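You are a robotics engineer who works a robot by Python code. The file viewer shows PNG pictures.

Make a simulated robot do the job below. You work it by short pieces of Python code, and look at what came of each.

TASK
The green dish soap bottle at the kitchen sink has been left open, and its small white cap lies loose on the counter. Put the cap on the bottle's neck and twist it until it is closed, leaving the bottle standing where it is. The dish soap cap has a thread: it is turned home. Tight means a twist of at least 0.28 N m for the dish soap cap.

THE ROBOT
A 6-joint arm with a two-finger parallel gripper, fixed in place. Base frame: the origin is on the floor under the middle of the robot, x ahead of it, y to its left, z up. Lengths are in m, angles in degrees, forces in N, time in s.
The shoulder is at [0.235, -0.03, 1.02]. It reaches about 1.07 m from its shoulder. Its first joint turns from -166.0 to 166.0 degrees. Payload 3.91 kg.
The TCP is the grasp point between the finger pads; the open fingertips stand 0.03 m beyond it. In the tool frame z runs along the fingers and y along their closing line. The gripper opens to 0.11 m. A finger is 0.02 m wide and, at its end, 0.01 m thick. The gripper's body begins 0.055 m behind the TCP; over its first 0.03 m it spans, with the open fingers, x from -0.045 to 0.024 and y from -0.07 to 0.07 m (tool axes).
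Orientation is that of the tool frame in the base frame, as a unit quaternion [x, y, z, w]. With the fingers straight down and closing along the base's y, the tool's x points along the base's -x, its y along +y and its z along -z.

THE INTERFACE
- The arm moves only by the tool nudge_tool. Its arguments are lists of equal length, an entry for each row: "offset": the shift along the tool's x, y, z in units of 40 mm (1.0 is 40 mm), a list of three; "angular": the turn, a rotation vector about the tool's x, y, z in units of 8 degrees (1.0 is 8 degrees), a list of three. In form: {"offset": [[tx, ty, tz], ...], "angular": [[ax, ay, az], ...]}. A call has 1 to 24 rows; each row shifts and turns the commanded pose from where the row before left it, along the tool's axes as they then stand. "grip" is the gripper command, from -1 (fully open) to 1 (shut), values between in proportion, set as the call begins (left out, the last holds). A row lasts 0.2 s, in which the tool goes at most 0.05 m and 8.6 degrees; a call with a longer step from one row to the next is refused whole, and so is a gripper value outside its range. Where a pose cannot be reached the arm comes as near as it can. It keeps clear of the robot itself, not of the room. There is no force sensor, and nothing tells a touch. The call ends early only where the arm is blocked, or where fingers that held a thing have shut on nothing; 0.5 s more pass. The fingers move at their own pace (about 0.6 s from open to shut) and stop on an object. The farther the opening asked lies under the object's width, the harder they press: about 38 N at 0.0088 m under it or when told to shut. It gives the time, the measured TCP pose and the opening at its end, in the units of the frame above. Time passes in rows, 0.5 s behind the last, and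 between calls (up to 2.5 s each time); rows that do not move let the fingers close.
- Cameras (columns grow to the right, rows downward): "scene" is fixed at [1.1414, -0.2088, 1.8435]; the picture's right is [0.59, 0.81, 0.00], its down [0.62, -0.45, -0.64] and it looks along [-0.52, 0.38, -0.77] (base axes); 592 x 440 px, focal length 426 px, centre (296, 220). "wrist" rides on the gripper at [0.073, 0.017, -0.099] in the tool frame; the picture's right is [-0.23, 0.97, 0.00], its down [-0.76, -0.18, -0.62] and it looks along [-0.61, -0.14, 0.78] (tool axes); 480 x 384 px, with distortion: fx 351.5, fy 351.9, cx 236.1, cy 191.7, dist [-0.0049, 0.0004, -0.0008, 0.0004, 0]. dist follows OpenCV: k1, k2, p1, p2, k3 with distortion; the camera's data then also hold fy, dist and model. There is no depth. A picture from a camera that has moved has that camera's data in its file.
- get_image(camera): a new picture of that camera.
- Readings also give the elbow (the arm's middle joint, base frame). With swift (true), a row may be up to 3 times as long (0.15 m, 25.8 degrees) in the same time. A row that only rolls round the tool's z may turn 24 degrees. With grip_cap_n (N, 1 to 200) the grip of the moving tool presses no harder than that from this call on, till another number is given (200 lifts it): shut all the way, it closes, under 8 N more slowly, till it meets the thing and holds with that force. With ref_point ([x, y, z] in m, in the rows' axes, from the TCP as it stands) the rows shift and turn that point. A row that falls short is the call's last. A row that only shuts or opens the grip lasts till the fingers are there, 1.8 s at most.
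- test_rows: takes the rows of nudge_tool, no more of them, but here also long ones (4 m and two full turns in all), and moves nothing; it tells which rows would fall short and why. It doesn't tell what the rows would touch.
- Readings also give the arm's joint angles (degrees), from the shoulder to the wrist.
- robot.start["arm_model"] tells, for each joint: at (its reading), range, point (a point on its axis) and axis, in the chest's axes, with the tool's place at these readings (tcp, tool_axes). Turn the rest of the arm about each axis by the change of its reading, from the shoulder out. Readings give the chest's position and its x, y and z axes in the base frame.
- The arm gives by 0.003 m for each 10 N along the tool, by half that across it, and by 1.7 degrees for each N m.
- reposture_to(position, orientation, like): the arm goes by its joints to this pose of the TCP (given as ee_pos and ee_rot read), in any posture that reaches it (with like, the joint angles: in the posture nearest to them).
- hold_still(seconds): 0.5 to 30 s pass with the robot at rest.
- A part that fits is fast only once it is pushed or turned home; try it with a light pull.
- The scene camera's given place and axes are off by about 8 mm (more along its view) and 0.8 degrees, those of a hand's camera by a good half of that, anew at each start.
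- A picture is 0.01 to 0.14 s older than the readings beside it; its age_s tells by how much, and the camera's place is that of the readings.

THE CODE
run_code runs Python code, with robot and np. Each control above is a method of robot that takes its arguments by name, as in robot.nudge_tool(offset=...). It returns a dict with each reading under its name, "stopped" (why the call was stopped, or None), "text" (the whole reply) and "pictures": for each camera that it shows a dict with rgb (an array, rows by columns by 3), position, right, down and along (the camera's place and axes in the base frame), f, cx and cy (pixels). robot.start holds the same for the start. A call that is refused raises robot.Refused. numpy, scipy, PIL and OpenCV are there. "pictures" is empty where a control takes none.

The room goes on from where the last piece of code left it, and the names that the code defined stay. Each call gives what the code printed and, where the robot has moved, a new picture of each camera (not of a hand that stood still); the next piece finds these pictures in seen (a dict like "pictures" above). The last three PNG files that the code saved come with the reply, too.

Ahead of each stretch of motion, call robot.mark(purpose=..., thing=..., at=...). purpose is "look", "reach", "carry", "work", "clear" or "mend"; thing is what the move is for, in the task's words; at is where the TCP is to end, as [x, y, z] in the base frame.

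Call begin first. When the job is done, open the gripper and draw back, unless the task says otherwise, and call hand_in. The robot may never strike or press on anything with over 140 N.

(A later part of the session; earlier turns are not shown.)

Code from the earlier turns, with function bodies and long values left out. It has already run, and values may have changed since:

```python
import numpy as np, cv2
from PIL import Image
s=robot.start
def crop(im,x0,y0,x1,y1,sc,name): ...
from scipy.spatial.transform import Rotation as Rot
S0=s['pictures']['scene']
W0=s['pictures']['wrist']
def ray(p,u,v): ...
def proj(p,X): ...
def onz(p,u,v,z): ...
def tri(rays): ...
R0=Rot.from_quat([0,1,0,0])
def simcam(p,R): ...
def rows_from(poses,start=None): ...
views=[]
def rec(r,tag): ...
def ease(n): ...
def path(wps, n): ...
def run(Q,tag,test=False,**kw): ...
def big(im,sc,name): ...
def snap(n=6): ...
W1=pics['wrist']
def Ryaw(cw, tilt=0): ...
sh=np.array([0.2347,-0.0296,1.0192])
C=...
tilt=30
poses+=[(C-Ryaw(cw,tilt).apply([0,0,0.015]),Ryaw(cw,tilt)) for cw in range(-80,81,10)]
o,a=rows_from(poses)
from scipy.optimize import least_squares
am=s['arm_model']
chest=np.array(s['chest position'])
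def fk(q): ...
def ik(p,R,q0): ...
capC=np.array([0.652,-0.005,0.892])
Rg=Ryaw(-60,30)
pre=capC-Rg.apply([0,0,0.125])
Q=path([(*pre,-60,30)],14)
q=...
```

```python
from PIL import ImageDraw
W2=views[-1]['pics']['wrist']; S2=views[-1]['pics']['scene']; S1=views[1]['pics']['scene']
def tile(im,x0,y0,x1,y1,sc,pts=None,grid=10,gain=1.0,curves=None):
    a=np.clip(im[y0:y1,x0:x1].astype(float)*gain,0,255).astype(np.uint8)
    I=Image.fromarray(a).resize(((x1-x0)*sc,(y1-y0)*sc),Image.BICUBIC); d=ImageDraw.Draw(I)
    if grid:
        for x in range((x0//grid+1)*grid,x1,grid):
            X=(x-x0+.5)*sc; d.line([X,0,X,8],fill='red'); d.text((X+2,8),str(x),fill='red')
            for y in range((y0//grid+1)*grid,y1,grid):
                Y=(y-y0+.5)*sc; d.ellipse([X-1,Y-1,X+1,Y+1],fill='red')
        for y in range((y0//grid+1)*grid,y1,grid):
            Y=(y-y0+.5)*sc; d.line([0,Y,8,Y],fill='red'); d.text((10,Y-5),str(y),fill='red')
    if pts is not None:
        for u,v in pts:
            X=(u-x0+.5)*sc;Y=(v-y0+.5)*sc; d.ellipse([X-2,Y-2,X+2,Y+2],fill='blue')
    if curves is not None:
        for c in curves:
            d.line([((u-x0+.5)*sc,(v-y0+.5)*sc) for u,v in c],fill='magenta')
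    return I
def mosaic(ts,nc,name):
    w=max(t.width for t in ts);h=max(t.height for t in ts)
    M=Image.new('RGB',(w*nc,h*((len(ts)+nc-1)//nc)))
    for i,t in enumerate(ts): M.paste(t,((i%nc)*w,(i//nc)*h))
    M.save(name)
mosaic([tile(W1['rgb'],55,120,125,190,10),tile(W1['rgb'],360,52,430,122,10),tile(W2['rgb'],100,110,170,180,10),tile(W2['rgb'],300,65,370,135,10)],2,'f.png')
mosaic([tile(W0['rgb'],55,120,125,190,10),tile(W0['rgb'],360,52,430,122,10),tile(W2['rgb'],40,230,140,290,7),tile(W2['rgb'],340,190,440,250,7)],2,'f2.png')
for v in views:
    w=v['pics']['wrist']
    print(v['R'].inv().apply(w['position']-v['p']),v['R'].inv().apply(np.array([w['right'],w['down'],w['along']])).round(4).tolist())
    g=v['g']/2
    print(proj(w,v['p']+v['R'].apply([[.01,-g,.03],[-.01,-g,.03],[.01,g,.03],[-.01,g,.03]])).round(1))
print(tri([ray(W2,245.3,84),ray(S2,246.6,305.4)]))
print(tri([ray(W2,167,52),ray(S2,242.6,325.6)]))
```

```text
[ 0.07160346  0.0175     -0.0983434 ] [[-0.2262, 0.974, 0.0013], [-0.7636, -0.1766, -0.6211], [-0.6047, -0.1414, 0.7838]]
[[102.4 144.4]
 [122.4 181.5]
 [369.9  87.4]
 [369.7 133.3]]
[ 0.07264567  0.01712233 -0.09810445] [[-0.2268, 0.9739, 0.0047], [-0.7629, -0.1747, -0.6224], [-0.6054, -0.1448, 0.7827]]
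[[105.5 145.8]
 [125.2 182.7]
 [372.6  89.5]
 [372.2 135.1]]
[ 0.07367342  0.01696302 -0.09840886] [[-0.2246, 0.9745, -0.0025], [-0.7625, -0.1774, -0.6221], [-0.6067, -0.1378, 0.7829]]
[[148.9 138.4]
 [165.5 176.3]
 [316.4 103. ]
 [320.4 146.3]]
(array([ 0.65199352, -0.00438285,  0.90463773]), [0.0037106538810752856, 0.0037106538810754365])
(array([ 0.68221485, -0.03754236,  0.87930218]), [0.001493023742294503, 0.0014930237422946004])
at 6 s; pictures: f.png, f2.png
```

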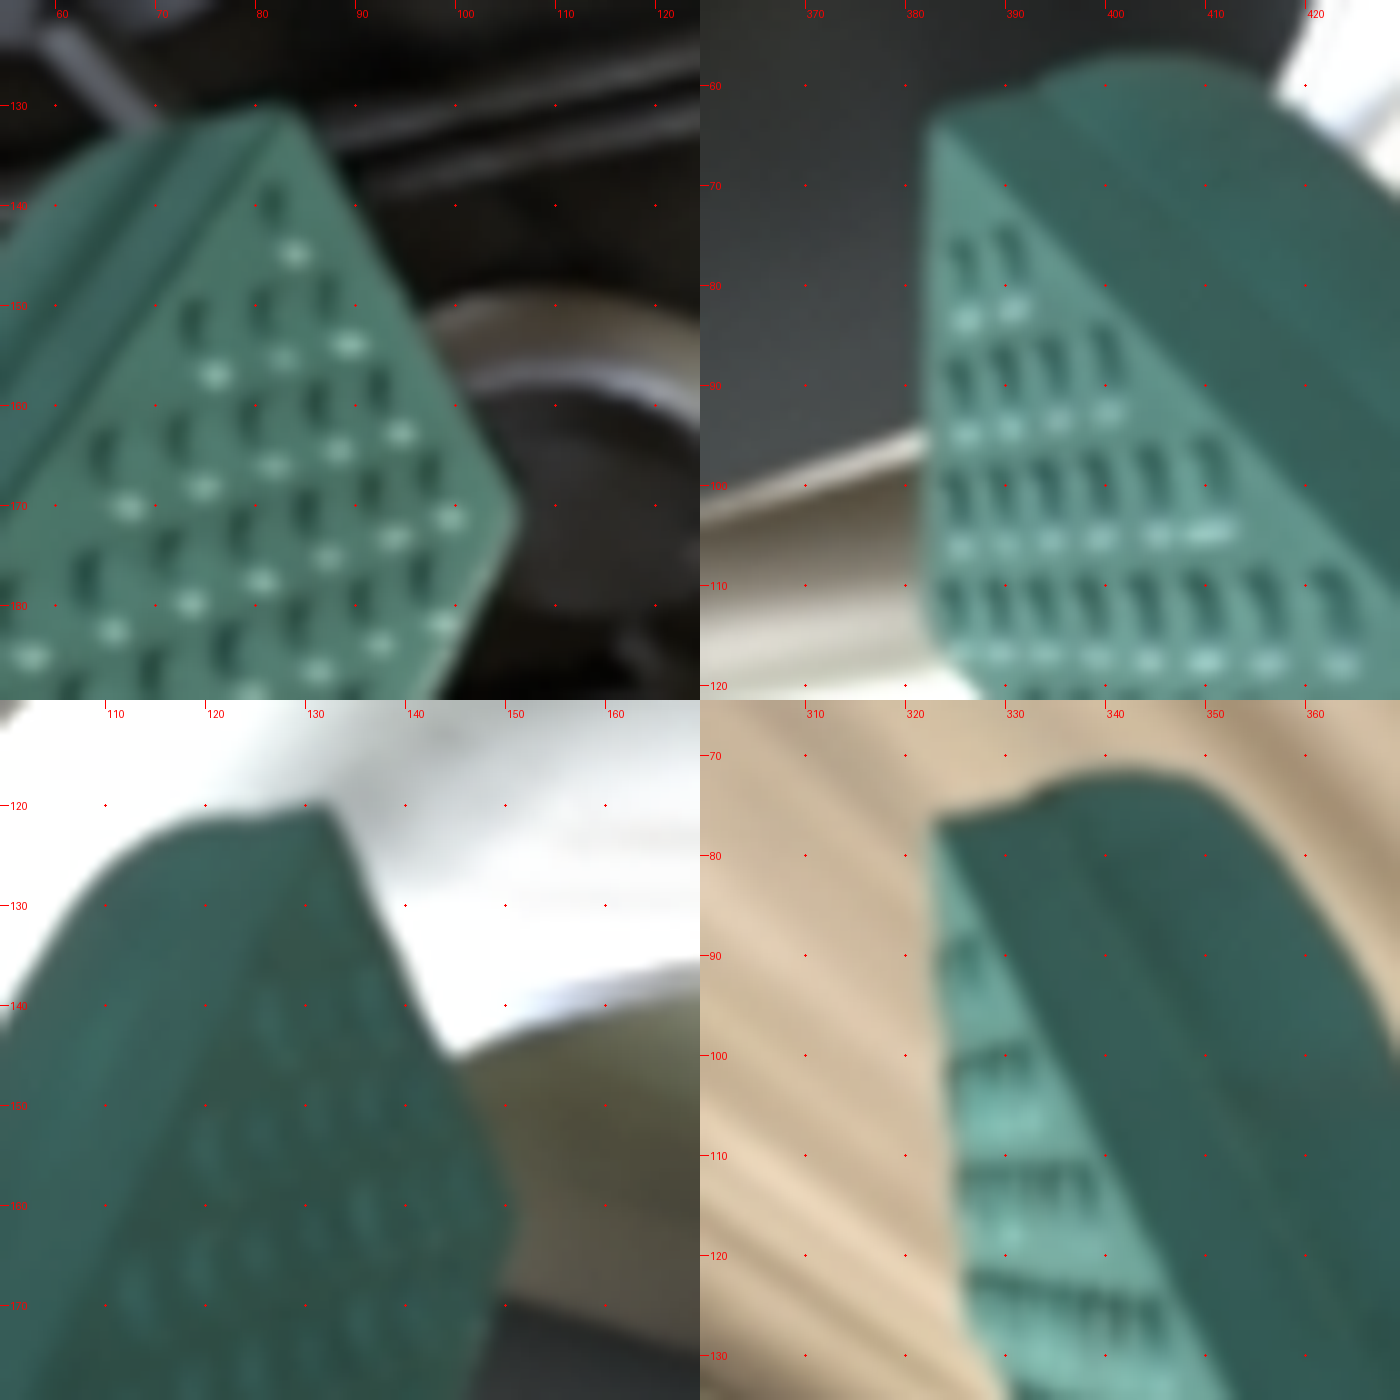

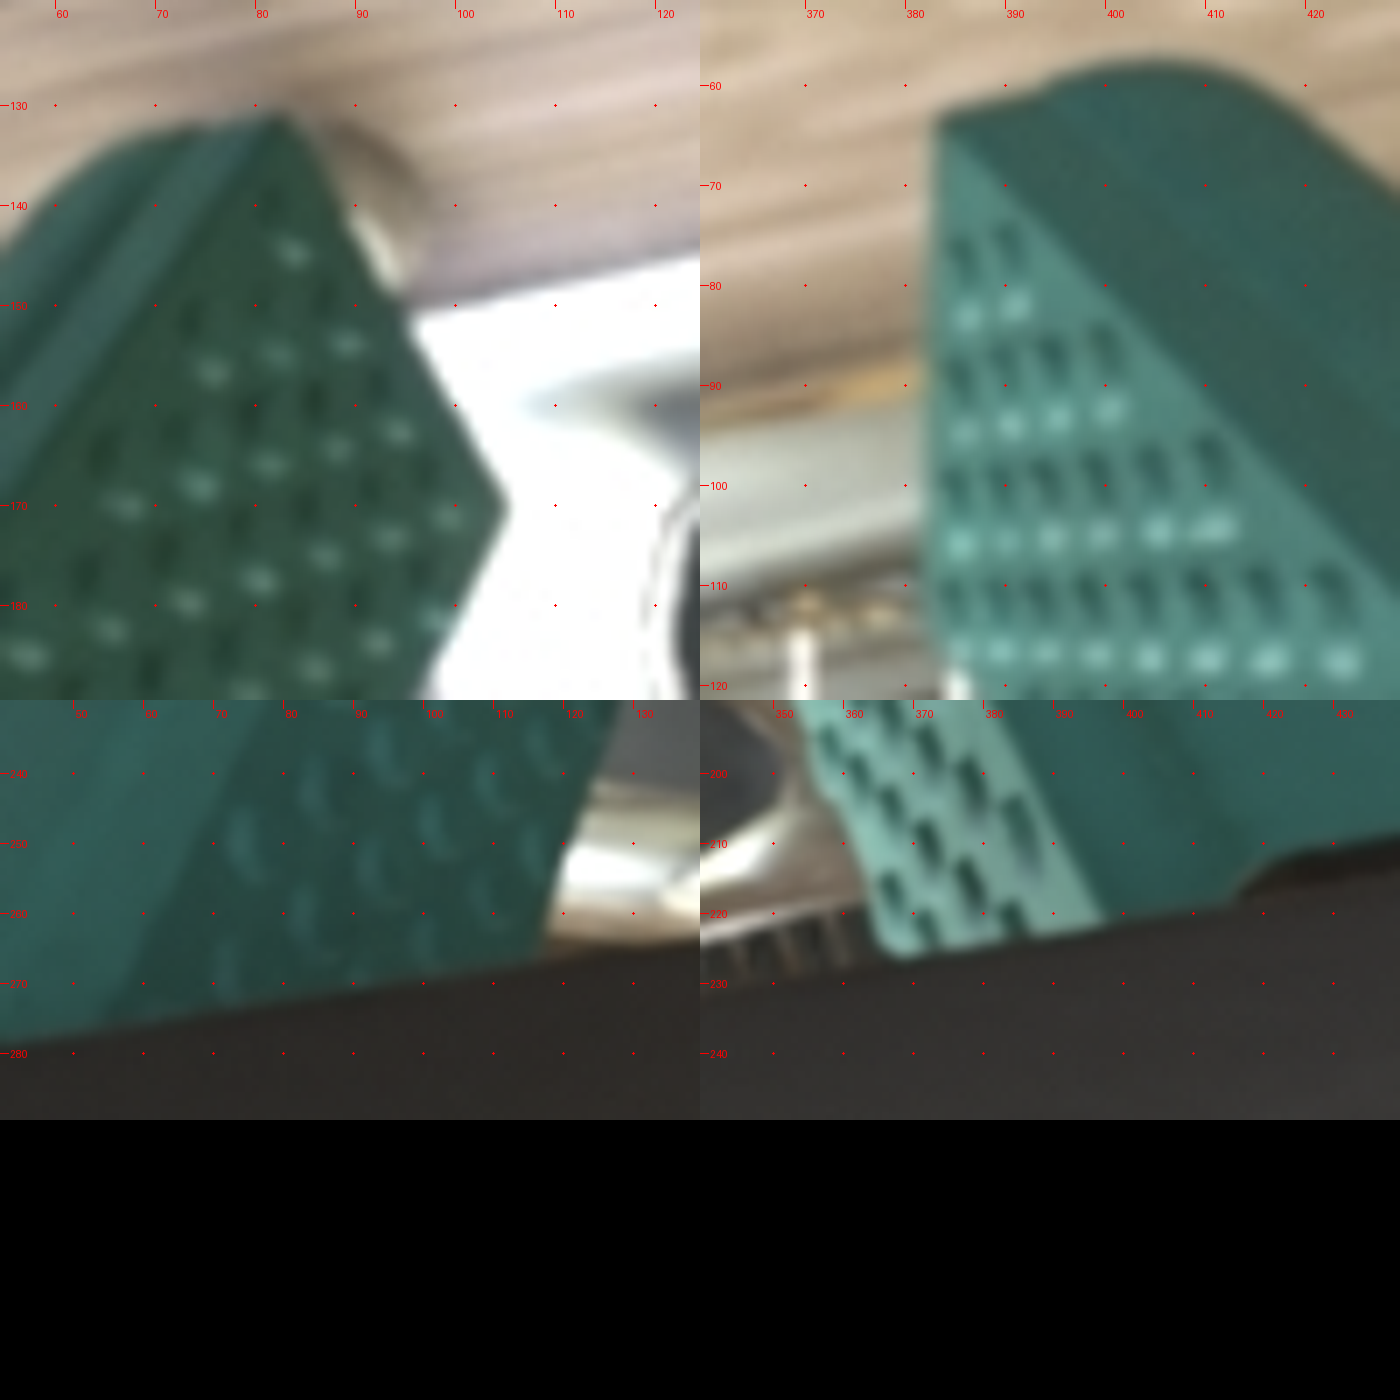

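```python
for v in views:
    w=v['pics']['wrist']; a,b,_=fk(v['q'])
    for nm,(p,R) in dict(cmd=(v['cp'],v['cR']),fk=(a,b),meas=(v['p'],v['R'])).items():
        Rc=R.inv()*Rot.from_matrix(np.array([w['right'],w['down'],w['along']]).T)
        print(v['tag'],nm,(R.inv().apply(w['position']-p)*1000).round(2),np.degrees(Rc.as_rotvec()).round(2))
fing=[(0.1097,-1,1,83.0,129.7),(0.1097,-1,-1,106.5,170.5),(0.1097,1,1,382.6,63.2),(0.1097,1,-1,381.5,115.0),
      (0.0693,-1,1,132.6,119.0),(0.0693,-1,-1,151.7,161.5),(0.0693,1,1,322.2,76.4)]
Rc0=Rot.from_matrix(np.array([[-0.2259,0.9741,0.0],[-0.763,-0.1765,-0.6219],[-0.6056,-0.141,0.7831]]).T)
t0=np.array([0.0728,0.0172,-0.0986])
def toolcam(t,Rc):
    d={k:W0[k] for k in ('f','fy','cx','cy','dist')}; d['position']=t; d['right'],d['down'],d['along']=Rc.as_matrix().T; return d
def res(x):
    c=toolcam(t0+x[:3]/1000,Rot.from_rotvec(np.radians(x[3:6]))*Rc0)
    P=np.array([[sx*x[6]/1000,sy*(g/2+x[7]/1000),0.03] for g,sy,sx,_,_ in fing])
    return np.r_[((proj(c,P)-np.array([f[3:] for f in fing]))/0.5).ravel(),x[3:6]/0.45,(x[6]-10)/1,x[7]/1]
sol=least_squares(res,np.r_[np.zeros(6),10,0]); print(sol.x.round(2),sol.fun.round(1),np.sqrt(np.diag(np.linalg.inv(sol.jac.T@sol.jac))).round(2))
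mosaic([tile(W2['rgb'],200,20,290,110,10),tile(S2['rgb'],180,250,270,340,10)],2,'f.png')
v=views[-1];g=v['g']/2
print(proj(S2,v['p']+v['R'].apply([[.01,-g,.03],[-.01,-g,.03],[.01,g,.03],[-.01,g,.03]])).round(1))
```

```text
start cmd [ 71.6   17.5  -98.34] [-27.24 -34.42  98.71]
start fk [ 72.68  16.29 -98.63] [-27.33 -34.5   98.69]
start meas [ 71.6   17.5  -98.34] [-27.24 -34.42  98.71]
wp1 cmd [ 72.91  18.1  -98.79] [-27.22 -34.4   98.53]
wp1 fk [ 72.65  16.31 -98.92] [-27.37 -34.61  98.67]
wp1 meas [ 72.65  17.12 -98.1 ] [-27.13 -34.65  98.65]
pre1 cmd [ 74.06  15.62 -99.39] [-27.58 -34.21  98.91]
pre1 fk [ 74.32  15.69 -98.88] [-27.41 -34.36  98.86]
pre1 meas [ 73.67  16.96 -98.41] [-27.51 -34.32  98.67]
[-13.11  -0.77   9.05   0.05  -0.02   0.09   9.75   0.46] [ 0.4  0.2 -0.5  0.3  0.2 -0.2 -0.2 -0.  -0.3 -0.4  0.4 -0.2  0.   0.3
  0.1 -0.   0.2 -0.2  0.5] [0.95 0.85 0.94 0.3  0.41 0.15 0.1  0.33]
[[219.8 306.3]
 [226.9 303.4]
 [220.2 280.3]
 [227.  277.5]]
at 6 s; pictures: f.png
```

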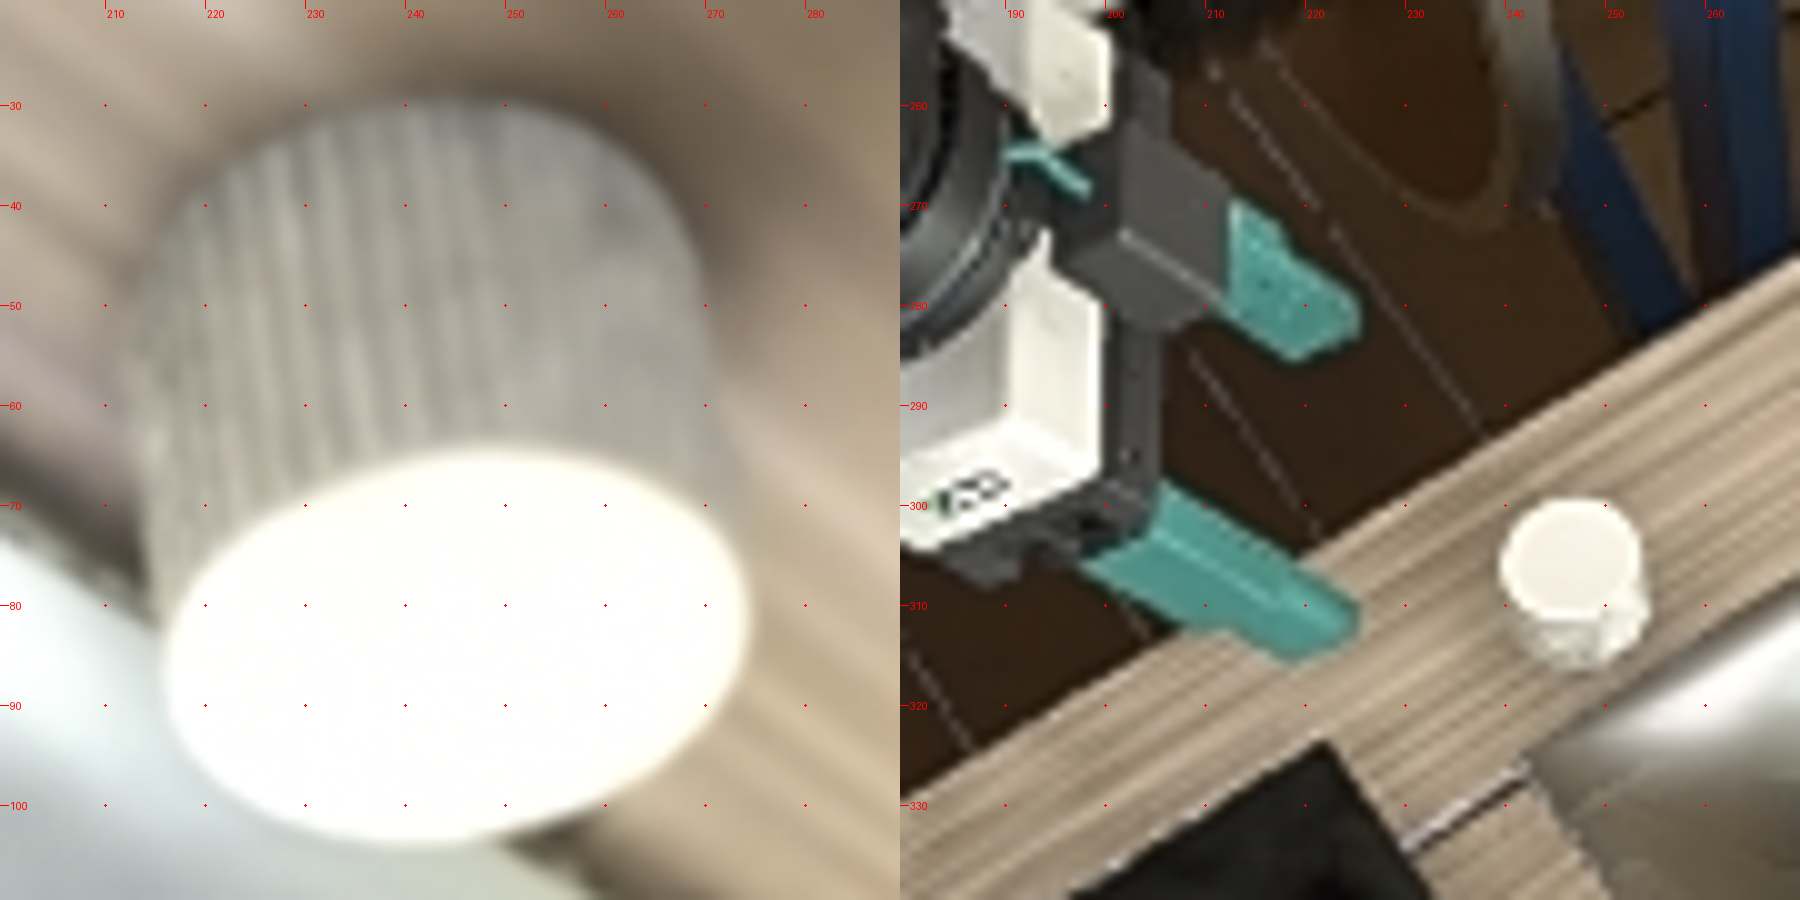

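```python
mosaic([tile(S0['rgb'],270,20,350,80,10),tile(S1['rgb'],222,145,302,205,10),tile(S2['rgb'],325,330,405,390,10),tile(S2['rgb'],400,360,480,420,10)],2,'f.png')
mosaic([tile(W0['rgb'],180,140,260,200,10),tile(W1['rgb'],305,100,385,160,10),tile(W2['rgb'],105,10,185,70,10),tile(W2['rgb'],0,0,80,60,10)],2,'f2.png')
mosaic([tile(S2['rgb'],170,315,250,375,10),tile(S2['rgb'],380,200,460,260,10),tile(W0['rgb'],320,80,400,140,10),tile(W2['rgb'],110,220,190,280,10)],2,'f3.png')
```

```text
at 6 s; pictures: f.png, f2.png, f3.png
```

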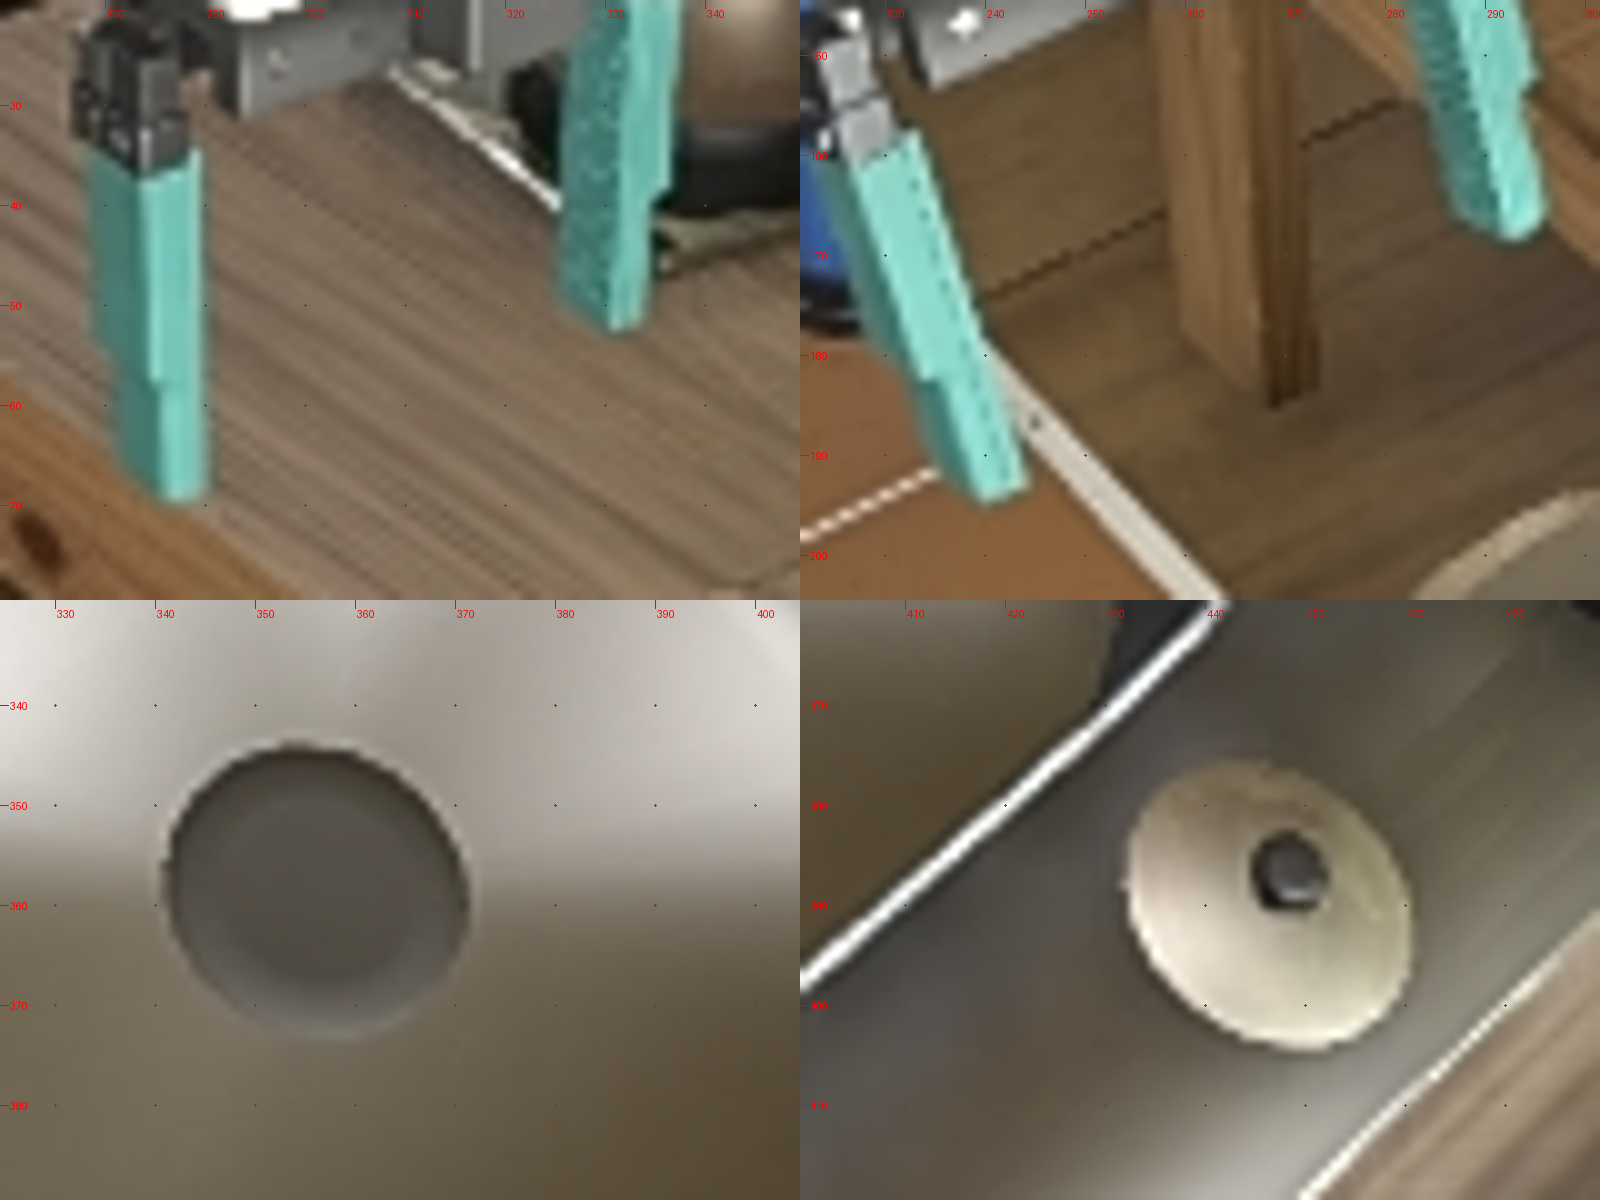

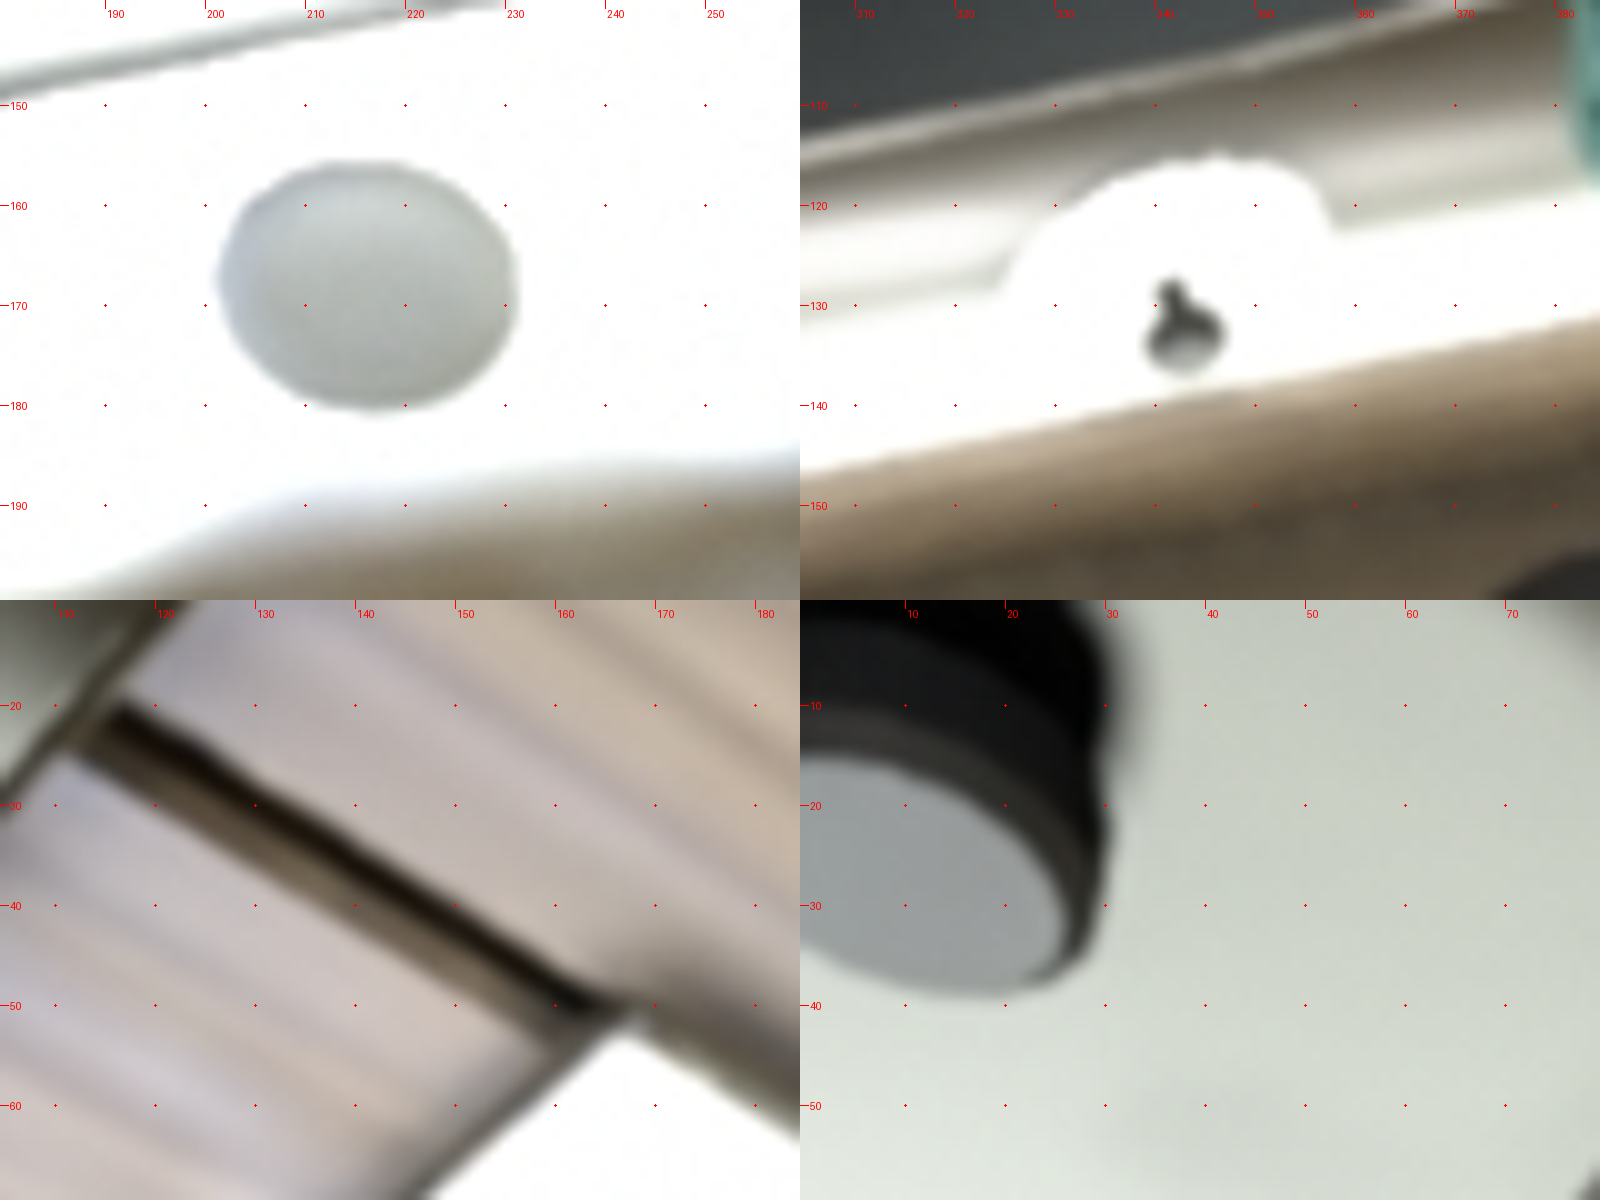

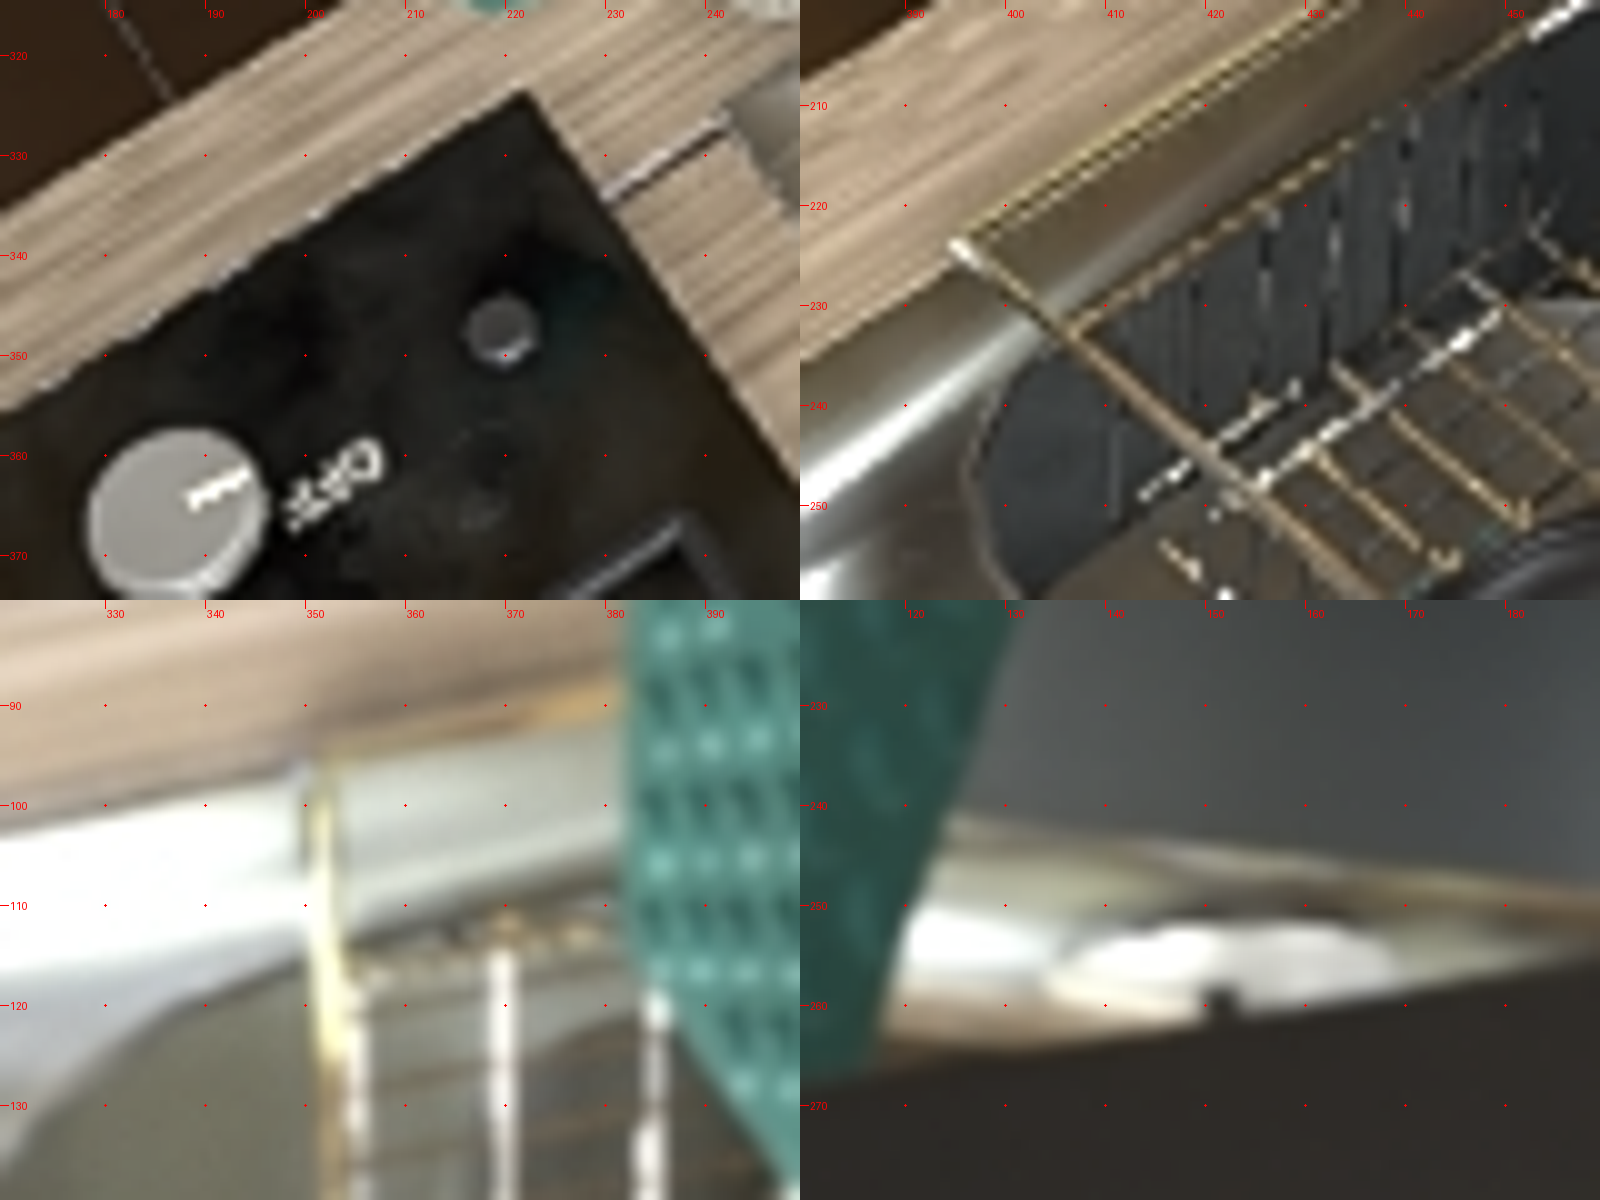

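```python
Rcn=Rot.from_rotvec(np.radians([-27.33,-34.45,98.70])); tn=np.array([0.0728,0.0170,-0.0986])
def camR(p): return Rot.from_matrix(np.array([p['right'],p['down'],p['along']]).T)
def bestpose(v):
    w=v['pics']['wrist']; Rw=camR(w)*Rcn.inv(); pw=w['position']-Rw.apply(tn)
    a,b,_=fk(v['q'])
    P=[pw,v['p'],a];Rr=[Rw,v['R'],b]
    if not v.get('loaded'): P.append(v['cp']);Rr.append(v['cR'])
    return np.mean(P,0),Rot.concatenate(Rr).mean()
sf=[(0,-1,-1,290.3,68.8),(0,1,-1,329.8,52.9),(0,1,1,325.0,47.5),(1,-1,-1,244.5,193.2),(1,1,-1,291.5,168.7),(1,1,1,286.4,165.3),
    (2,1,1,218.8,286.0),(2,1,-1,225.7,282.9),(2,-1,-1,225.2,309.4)]
LM={'drain':[('S',356.2,358.5,.4),(0,216.3,168.0,.4)],
    'stopknob':[('S',448.4,386.6,.4),(1,343.0,133.3,.5)],
    'stopbase':[('S',446.9,389.3,1),(1,341.7,128.0,1),(2,151.5,258.7,1)],
    'corner':[('S',241.4,325.2,.7),(2,167.6,50.0,1),(0,94.5,150.5,2)],
    'rack':[('S',395.0,223.8,.6),(0,351.2,96.0,.8)],
    'ign':[('S',219.6,347.3,.5),(2,8.5,27.2,1.2)],
    'cap':[('S',246.6,305.4,.4),(2,245.1,83.9,.5)]}
def BA(verbose=True):
    nv=len(views); bp=[bestpose(v) for v in views]; names=list(LM)
    def cams(x):
        Sc={k:S0[k] for k in ('f','cx','cy')}; Rs_=camR(S0)
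        Sc['position']=S0['position']+Rs_.apply(x[:3])/1000
        Sc['right'],Sc['down'],Sc['along']=(Rs_*Rot.from_rotvec(np.radians(x[3:6]))).as_matrix().T
        t=tn+Rcn.apply(x[6:9])/1000; Rc=Rcn*Rot.from_rotvec(np.radians(x[9:12]))
        out={'S':Sc,'T':toolcam(t,Rc),'t':t,'Rc':Rc,'pose':[]}
        for i in range(nv):
            d=x[16+6*i:22+6*i]; p=bp[i][0]+d[:3]/1000; R=Rot.from_rotvec(np.radians(d[3:]))*bp[i][1]
            out['pose'].append((p,R)); out[i]=toolcam(p+R.apply(t),R*Rc)
        return out
    n0=16+6*nv
    def fp(x,g,sy,sx): return np.array([(sx*(10+x[12])+x[15])/1000,sy*(g/2+x[13]/1000),0.03+x[14]/1000])
    def res(x,lab=False):
        c=cams(x); r=[];L=[]
        for g,sy,sx,u,v in fing: r.append((proj(c['T'],fp(x,g,sy,sx))[0]-[u,v])/.5);L.append(('fing',g,sy,sx))
        for i,sy,sx,u,v in sf:
            p,R=c['pose'][i]; r.append((proj(c['S'],p+R.apply(fp(x,views[i]['g'],sy,sx)))[0]-[u,v])/.6);L.append(('sf',i,sy,sx))
        for j,n in enumerate(names):
            for k,u,v,sg in LM[n]: r.append((proj(c[k],x[n0+3*j:n0+3*j+3]/1000)[0]-[u,v])/sg);L.append((n,k))
        if lab: return [(l,a.round(1).tolist()) for l,a in zip(L,r) if np.abs(a).max()>1.2]
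        return np.r_[np.ravel(r),x[:16]/np.array([8,8,20,.8,.8,.8,4.5,4.5,11,.45,.45,.45,1,1,1.5,.5]),x[16:n0]/np.tile([.5,.5,.5,.1,.1,.1],nv)]
    x=np.zeros(n0); c=cams(x)
    x=np.r_[x,np.ravel([tri([ray(c[k],u,v) for k,u,v,_ in LM[n]])[0]*1000 for n in names])]
    sol=least_squares(res,x); x=sol.x; sd=np.sqrt(np.diag(np.linalg.inv(sol.jac.T@sol.jac)))
    c=cams(x); c['lm']={n:x[n0+3*j:n0+3*j+3]/1000 for j,n in enumerate(names)}
    if verbose:
        print('cost',sol.cost,'\nscene',x[:6].round(2),sd[:6].round(2),'\nwrist',x[6:12].round(2),sd[6:12].round(2),'\nfing',x[12:16].round(2),sd[12:16].round(2))
        print(x[16:n0].reshape(-1,6).round(2))
        for j,n in enumerate(names): print(n,x[n0+3*j:n0+3*j+3].round(1),sd[n0+3*j:n0+3*j+3].round(1))
        print(res(x,True))
    return c
cal=BA()
```

```text
cost 30.998784966372032 
scene [ 0.6  -7.06 10.14  0.15  0.19  0.65] [3.88 3.96 2.58 0.22 0.24 0.12] 
wrist [ 3.43  2.85 14.7  -0.67 -0.45  0.02] [0.46 1.16 1.32 0.28 0.16 0.09] 
fing [-0.18  0.57  0.16  0.05] [0.09 0.26 1.36 0.49]
[[ 0.02 -0.1   0.12 -0.08 -0.01 -0.03]
 [ 0.01  0.04 -0.05  0.03 -0.    0.05]
 [-0.02  0.05 -0.08  0.01  0.   -0.01]]
drain [868.4 180.9 758.1] [1.9 2.1 4.8]
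stopknob [1070.8  236.7  927.1] [1.6 2.2 3.6]
stopbase [1071.7  237.3  912.6] [2.1 2.4 3.5]
corner [679.3 -31.4 892.5] [1.3 1.4 2.1]
rack [675.7 479.8 906.1] [2.1 2.5 3.8]
ign [ 700.8 -104.7  910.5] [1.3 1.1 1.8]
cap [650.9  -0.4 918.1] [0.9 1.2 1.6]
[(('sf', 0, 1, 1), [-0.5, 1.9]), (('corner', 'S'), [2.2, 1.3]), (('corner', 0), [-5.5, 0.3])]
at 6 s; pictures: none, as the robot has not moved
```

```python
LM['corner']=LM['corner'][:2]
cal=BA()
from scipy.ndimage import map_coordinates, gaussian_filter
def circ(c,r,n=90,a0=0,a1=360,ax=None):
    a=np.radians(np.linspace(a0,a1,n)); P=np.stack([np.cos(a),np.sin(a),0*a],1)*r
    if ax is not None: P=ax.apply(P)
    return np.array(c)+P
def distcurve(pts,cv):
    # signed distance of the points to a closed curve
    A=cv[:-1];B=cv[1:];D=B-A;out=[]
    for p in pts:
        t=np.clip(((p-A)*D).sum(1)/(D*D).sum(1),0,1);d=np.linalg.norm(A+t[:,None]*D-p,axis=1);i=d.argmin()
        out.append(d[i]*np.sign(D[i,0]*(p-A[i])[1]-D[i,1]*(p-A[i])[0]))
    return np.array(out)
top2=np.array([(216.2,86),(220,77),(230,68.8),(240,65),(250,64),(260,65.3),(270,72),(274.2,81),(270,92),(260,99.3),(250,102.8),(240,103.8),(230,102.5),(220,96)])
bot2=np.array([(220,37.5),(230,31.5),(240,29),(250,28.8),(260,32),(266,38)])
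ct=cal['lm']['cap']
so=least_squares(lambda x:np.r_[distcurve(top2,proj(cal[2],circ(ct,x[0]/1000))),distcurve(bot2,proj(cal[2],circ(ct-[0,0,x[1]/1000],x[0]/1000)))],[17,25]);print(so.x,so.fun.round(1))
for z in (1.12,1.14,1.15,1.16,1.17,1.18,1.2):
    X=onz(cal['S'],363.3,408.3,z); print(X.round(4),proj(cal[1],X).round(1),proj(cal[1],[X[0],X[1],0.895]).round(1))
```

```text
cost 9.096802407213797 
scene [ 0.14 -7.37  9.91  0.14  0.21  0.64] [3.89 3.96 2.59 0.22 0.24 0.12] 
wrist [ 2.66  4.2  15.29 -0.06 -0.17  0.02] [0.49 1.23 1.34 0.34 0.17 0.09] 
fing [-0.24  0.42  0.14  0.08] [0.1  0.26 1.36 0.49]
[[ 0.01  0.02  0.02  0.    0.01  0.01]
 [-0.02 -0.03 -0.    0.01  0.    0.01]
 [ 0.04 -0.01 -0.03 -0.    0.   -0.01]]
drain [866.1 185.3 747.3] [2.1 2.4 5.9]
stopknob [1070.4  240.2  920.4] [1.6 2.4 4.2]
stopbase [1071.3  240.8  906.3] [2.2 2.6 4.1]
corner [676.5 -33.9 895.2] [1.4 1.4 2.1]
rack [672.8 484.9 900.1] [2.3 2.8 4.3]
ign [ 700.6 -104.7  910.4] [1.3 1.1 1.8]
cap [650.6  -0.4 917.4] [0.9 1.3 1.6]
[(('sf', 0, 1, 1), [-0.5, 2.1])]
[16.6428303  24.13570342] [-0.2 -1.  -1.1 -1.1 -1.2 -1.1 -1.6  0.1  1.5  1.6  1.7  1.7  1.7  0.7
 -0.4 -0.4 -0.4  0.2  0.9  0.7]
[1.0253 0.0077 1.12  ] [[225.1 239.2]] [[218.3 132.2]]
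[1.0282 0.0019 1.14  ] [[222.7 252.2]] [[215.8 133.8]]
[ 1.0297 -0.001   1.15  ] [[221.5 258.8]] [[214.6 134.6]]
[ 1.0312 -0.0039  1.16  ] [[220.2 265.5]] [[213.3 135.4]]
[ 1.0326 -0.0068  1.17  ] [[219.  272.3]] [[212.1 136.2]]
[ 1.0341 -0.0097  1.18  ] [[217.7 279.2]] [[210.9 137. ]]
[ 1.0371 -0.0155  1.2   ] [[215.1 293.3]] [[208.4 138.5]]
at 6 s; pictures: none, as the robot has not moved
```

```python
capC=np.array([0.6506,-0.0002,0.9055]); gT=np.array([0.002,0,0.0237])
robot.mark(purpose='reach',thing='dish soap cap',at=(capC-Rg.apply(gT)).tolist())
p=capC-Rg.apply(gT+[0,0,0.038])
r=run(path([(*p,-60,30)],5),'pre2')
views[-1]['pics'],_=snap(4)
W3=views[-1]['pics']['wrist'];S3=views[-1]['pics']['scene']
mosaic([tile(W3['rgb'],190,60,305,185,8),tile(S3['rgb'],190,255,280,345,10),tile(W3['rgb'],60,70,170,150,8)],2,'f.png')
```

```text
max step 16.91374608963017 mm 0.0 deg
clock: 7.1
ee_pos: [0.637, -0.0258, 0.96]
ee_rot: [-0.482, 0.837, 0.13, 0.222]
grip_width: 0.0693
joint angles: [13.5, 2.5, 0.0, 138.9, 47.9, 40.3, -111.3]
elbow: [0.2925, -0.0429, 1.4515]
joints allow a turn about the tool's z of: [280.0, -60.0]
chest position: [0.2348, 0.0004, 1.0191]
chest axes: [[1.0, 0.0, -0.0001], [0.0, 1.0, 0.0], [0.0001, 0.0, 1.0]]
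err mm [ 0.96 -0.38  0.07] deg(base) [-0.04  0.27 -0.07]
at 7 s; pictures: scene, wrist, f.png
```

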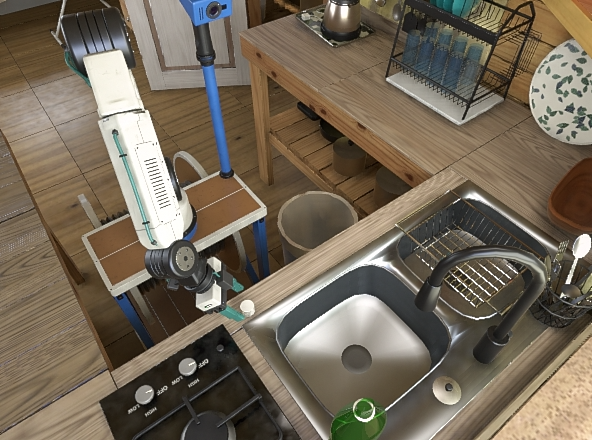

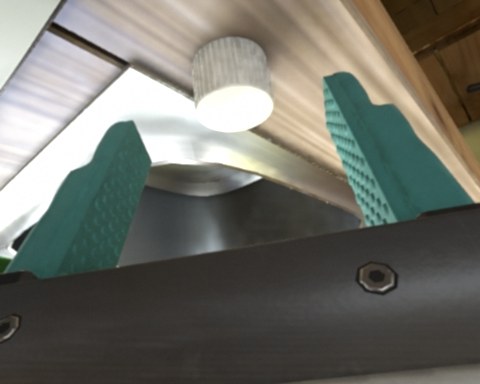

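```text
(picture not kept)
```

```python
top3=np.array([(195.4,111),(200,99.5),(210,92),(220,87.8),(230,85.5),(240,84.8),(250,85.7),(260,89.3),(270,97.5),(272.8,105),(270,114.5),(260,123.5),(250,128),(240,130.7),(230,131.7),(220,131.2),(210,128.6),(200,122.3)])
LM['cap']=[('S',246.6,305.4,.4),(2,245.0,85.2,.5),(3,234.0,110.4,.5)]
sf+=[(3,1,1,236.6,292.0),(3,1,-1,243.4,288.8)]
LM['corner'].append((3,130,64.5,1.5))
cal=BA()
def f(x):
    c=x[:3]/1000;r_=x[3]/1000
    return np.r_[distcurve(top2,proj(cal[2],circ(c,r_))),distcurve(top3,proj(cal[3],circ(c,r_))),distcurve(bot2,proj(cal[2],circ(c-[0,0,x[4]/1000],r_)))]
so=least_squares(f,np.r_[cal['lm']['cap']*1000,16.6,24.5]);print(so.x,so.fun.round(1))
c=so.x[:3]/1000;r_=so.x[3]/1000;h=so.x[4]/1000
print(proj(cal[2],c),proj(cal[3],c),proj(cal['S'],c))
tile(W3['rgb'],110,20,290,140,8,curves=[proj(cal[3],circ(c,r_)),proj(cal[3],circ(c-[0,0,h],r_))]).save('f.png')
```

```text
cost 9.73519161429502 
scene [ 0.59 -6.71 10.48  0.18  0.18  0.66] [3.72 3.87 2.47 0.21 0.23 0.12] 
wrist [ 2.71  4.15 15.34 -0.06 -0.2   0.02] [0.46 1.18 1.32 0.31 0.16 0.09] 
fing [-0.24  0.42  0.21  0.08] [0.09 0.25 1.36 0.49]
[[-0.    0.01  0.02 -0.    0.01  0.01]
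 [-0.03 -0.04 -0.    0.01  0.    0.01]
 [-0.09  0.08  0.1   0.01  0.   -0.  ]
 [ 0.15 -0.07 -0.13 -0.    0.   -0.01]]
drain [865.6 185.1 747.9] [1.9 2.2 5.4]
stopknob [1069.9  239.9  920.8] [1.5 2.2 3.9]
stopbase [1070.7  240.4  906.6] [2.  2.4 3.6]
corner [676.3 -34.1 895.8] [1.3 1.2 1.9]
rack [672.5 484.4 900.5] [2.2 2.6 4.1]
ign [ 700.3 -104.6  910.7] [1.2 1.  1.7]
cap [650.5  -0.3 918.4] [0.8 1.1 1.5]
[(('sf', 0, 1, 1), [-0.4, 2.1])]
[650.5398598   -0.14200479 918.43557331  16.63990453  25.256531  ] [ 0.1  0.2  0.4  0.6  0.4  0.3 -0.8 -0.3  0.3  0.2  0.3  0.3  0.4 -0.2
 -0.3  0.4  0.2  0.1 -0.  -0.1 -0.1 -0.7 -0.7 -0.   0.5  0.3 -0.  -0.1
 -0.2 -0.2 -0.3 -0.4 -0.4 -0.4 -0.4  0.2  0.8  0.7]
[[245.43154396  85.45707754]] [[234.17279563 110.67729311]] [[246.65917493 305.43554147]]
at 7 s; pictures: f.png
```

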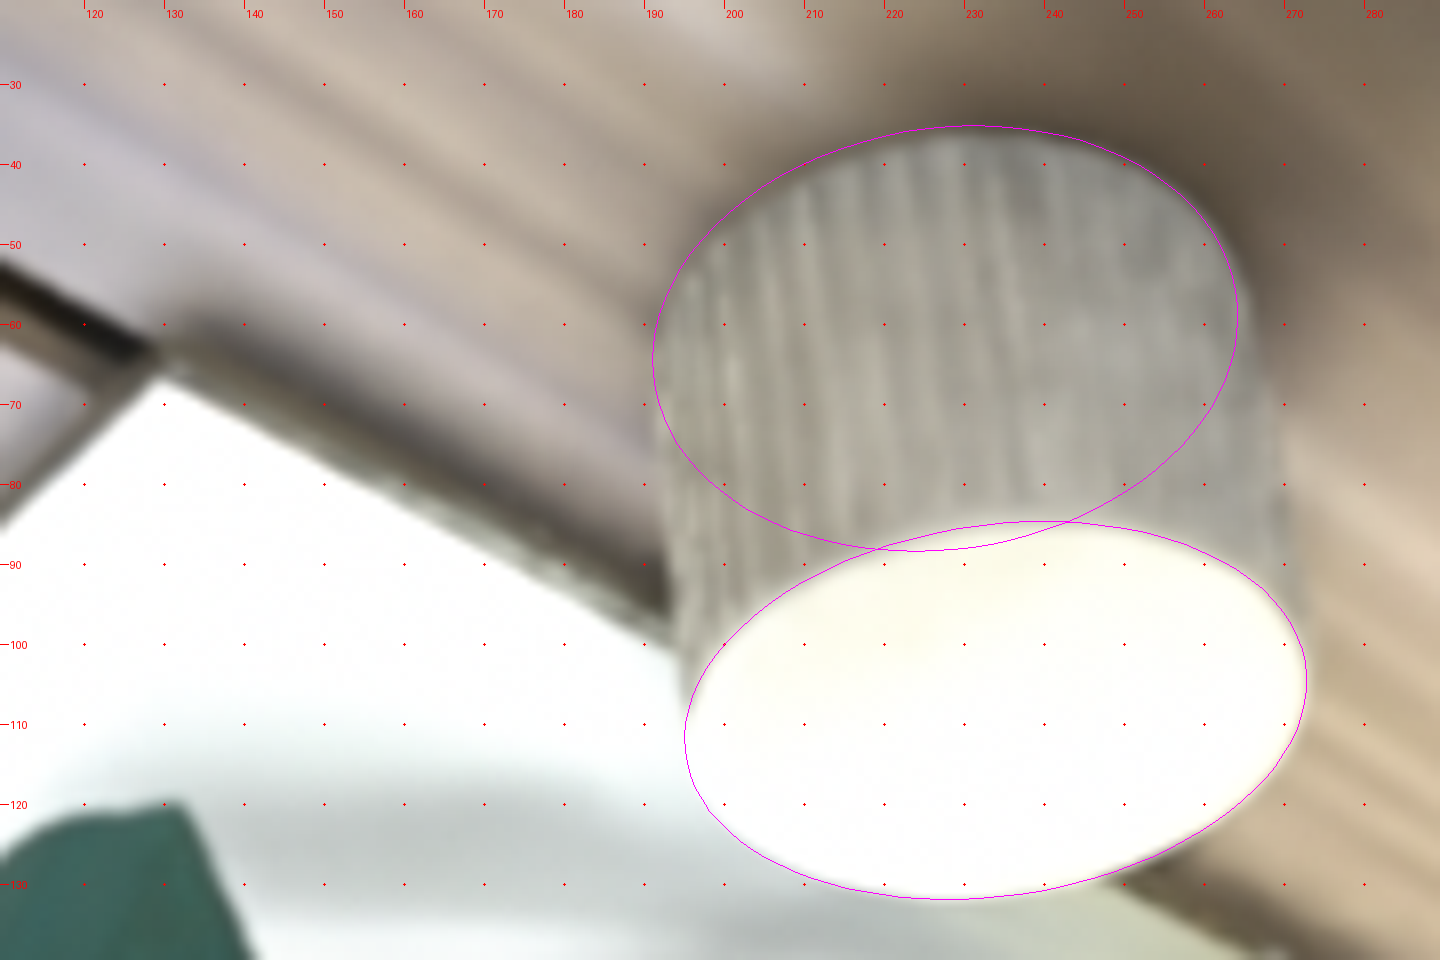

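```python
capC=np.array([0.6503,-0.0001,0.9061]); gT=np.array([0.003,0,0.025])
p=capC-Rg.apply(gT)
robot.mark(purpose='reach',thing='dish soap cap',at=p.tolist())
r=run(path([(*p,-60,30)],5),'grasp',grip=0.1)
views[-1]['pics'],_=snap(2)
r=robot.nudge_tool(offset=[[0,0,0]],angular=[[0,0,0]],grip=1); print(r['text']); rec(r,'shut')
views[-1]['pics'],_=snap(4)
W4=views[-2]['pics']['wrist'];W5=views[-1]['pics']['wrist']
cal=BA(False)
mosaic([tile(W4['rgb'],150,70,330,220,5,curves=[proj(cal[4],circ(c,r_)),proj(cal[4],circ(c-[0,0,.0246],r_))]),tile(W5['rgb'],150,70,330,220,5,curves=[proj(cal[5],circ(c,r_)),proj(cal[5],circ(c-[0,0,.0246],r_))])],2,'f.png')
```

```text
max step 11.177592554976686 mm 0.0 deg
clock: 8.4
ee_pos: [0.6445, -0.0092, 0.9291]
ee_rot: [-0.482, 0.837, 0.129, 0.223]
grip_width: 0.0491
joint angles: [10.8, 6.9, 0.0, 139.4, 53.5, 35.9, -115.7]
elbow: [0.3253, -0.0472, 1.4424]
joints allow a turn about the tool's z of: [290.0, -50.0]
chest position: [0.2347, 0.0004, 1.0191]
chest axes: [[1.0, -0.0001, -0.0001], [0.0001, 1.0, 0.0], [0.0001, 0.0, 1.0]]
err mm [-0.85 -0.52 -0.15] deg(base) [-0.09  0.11 -0.11]
clock: 9.4
ee_pos: [0.6449, -0.0095, 0.9289]
ee_rot: [-0.483, 0.837, 0.129, 0.222]
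grip_width: 0.0322
joint angles: [10.7, 6.8, 0.0, 139.5, 53.7, 35.7, -115.8]
elbow: [0.3246, -0.0444, 1.4415]
joints allow a turn about the tool's z of: [290.0, -50.0]
chest position: [0.2348, 0.0004, 1.0191]
chest axes: [[1.0, 0.0001, -0.0001], [-0.0001, 1.0, 0.0], [0.0001, 0.0, 1.0]]
at 9 s; pictures: scene, wrist, f.png
```

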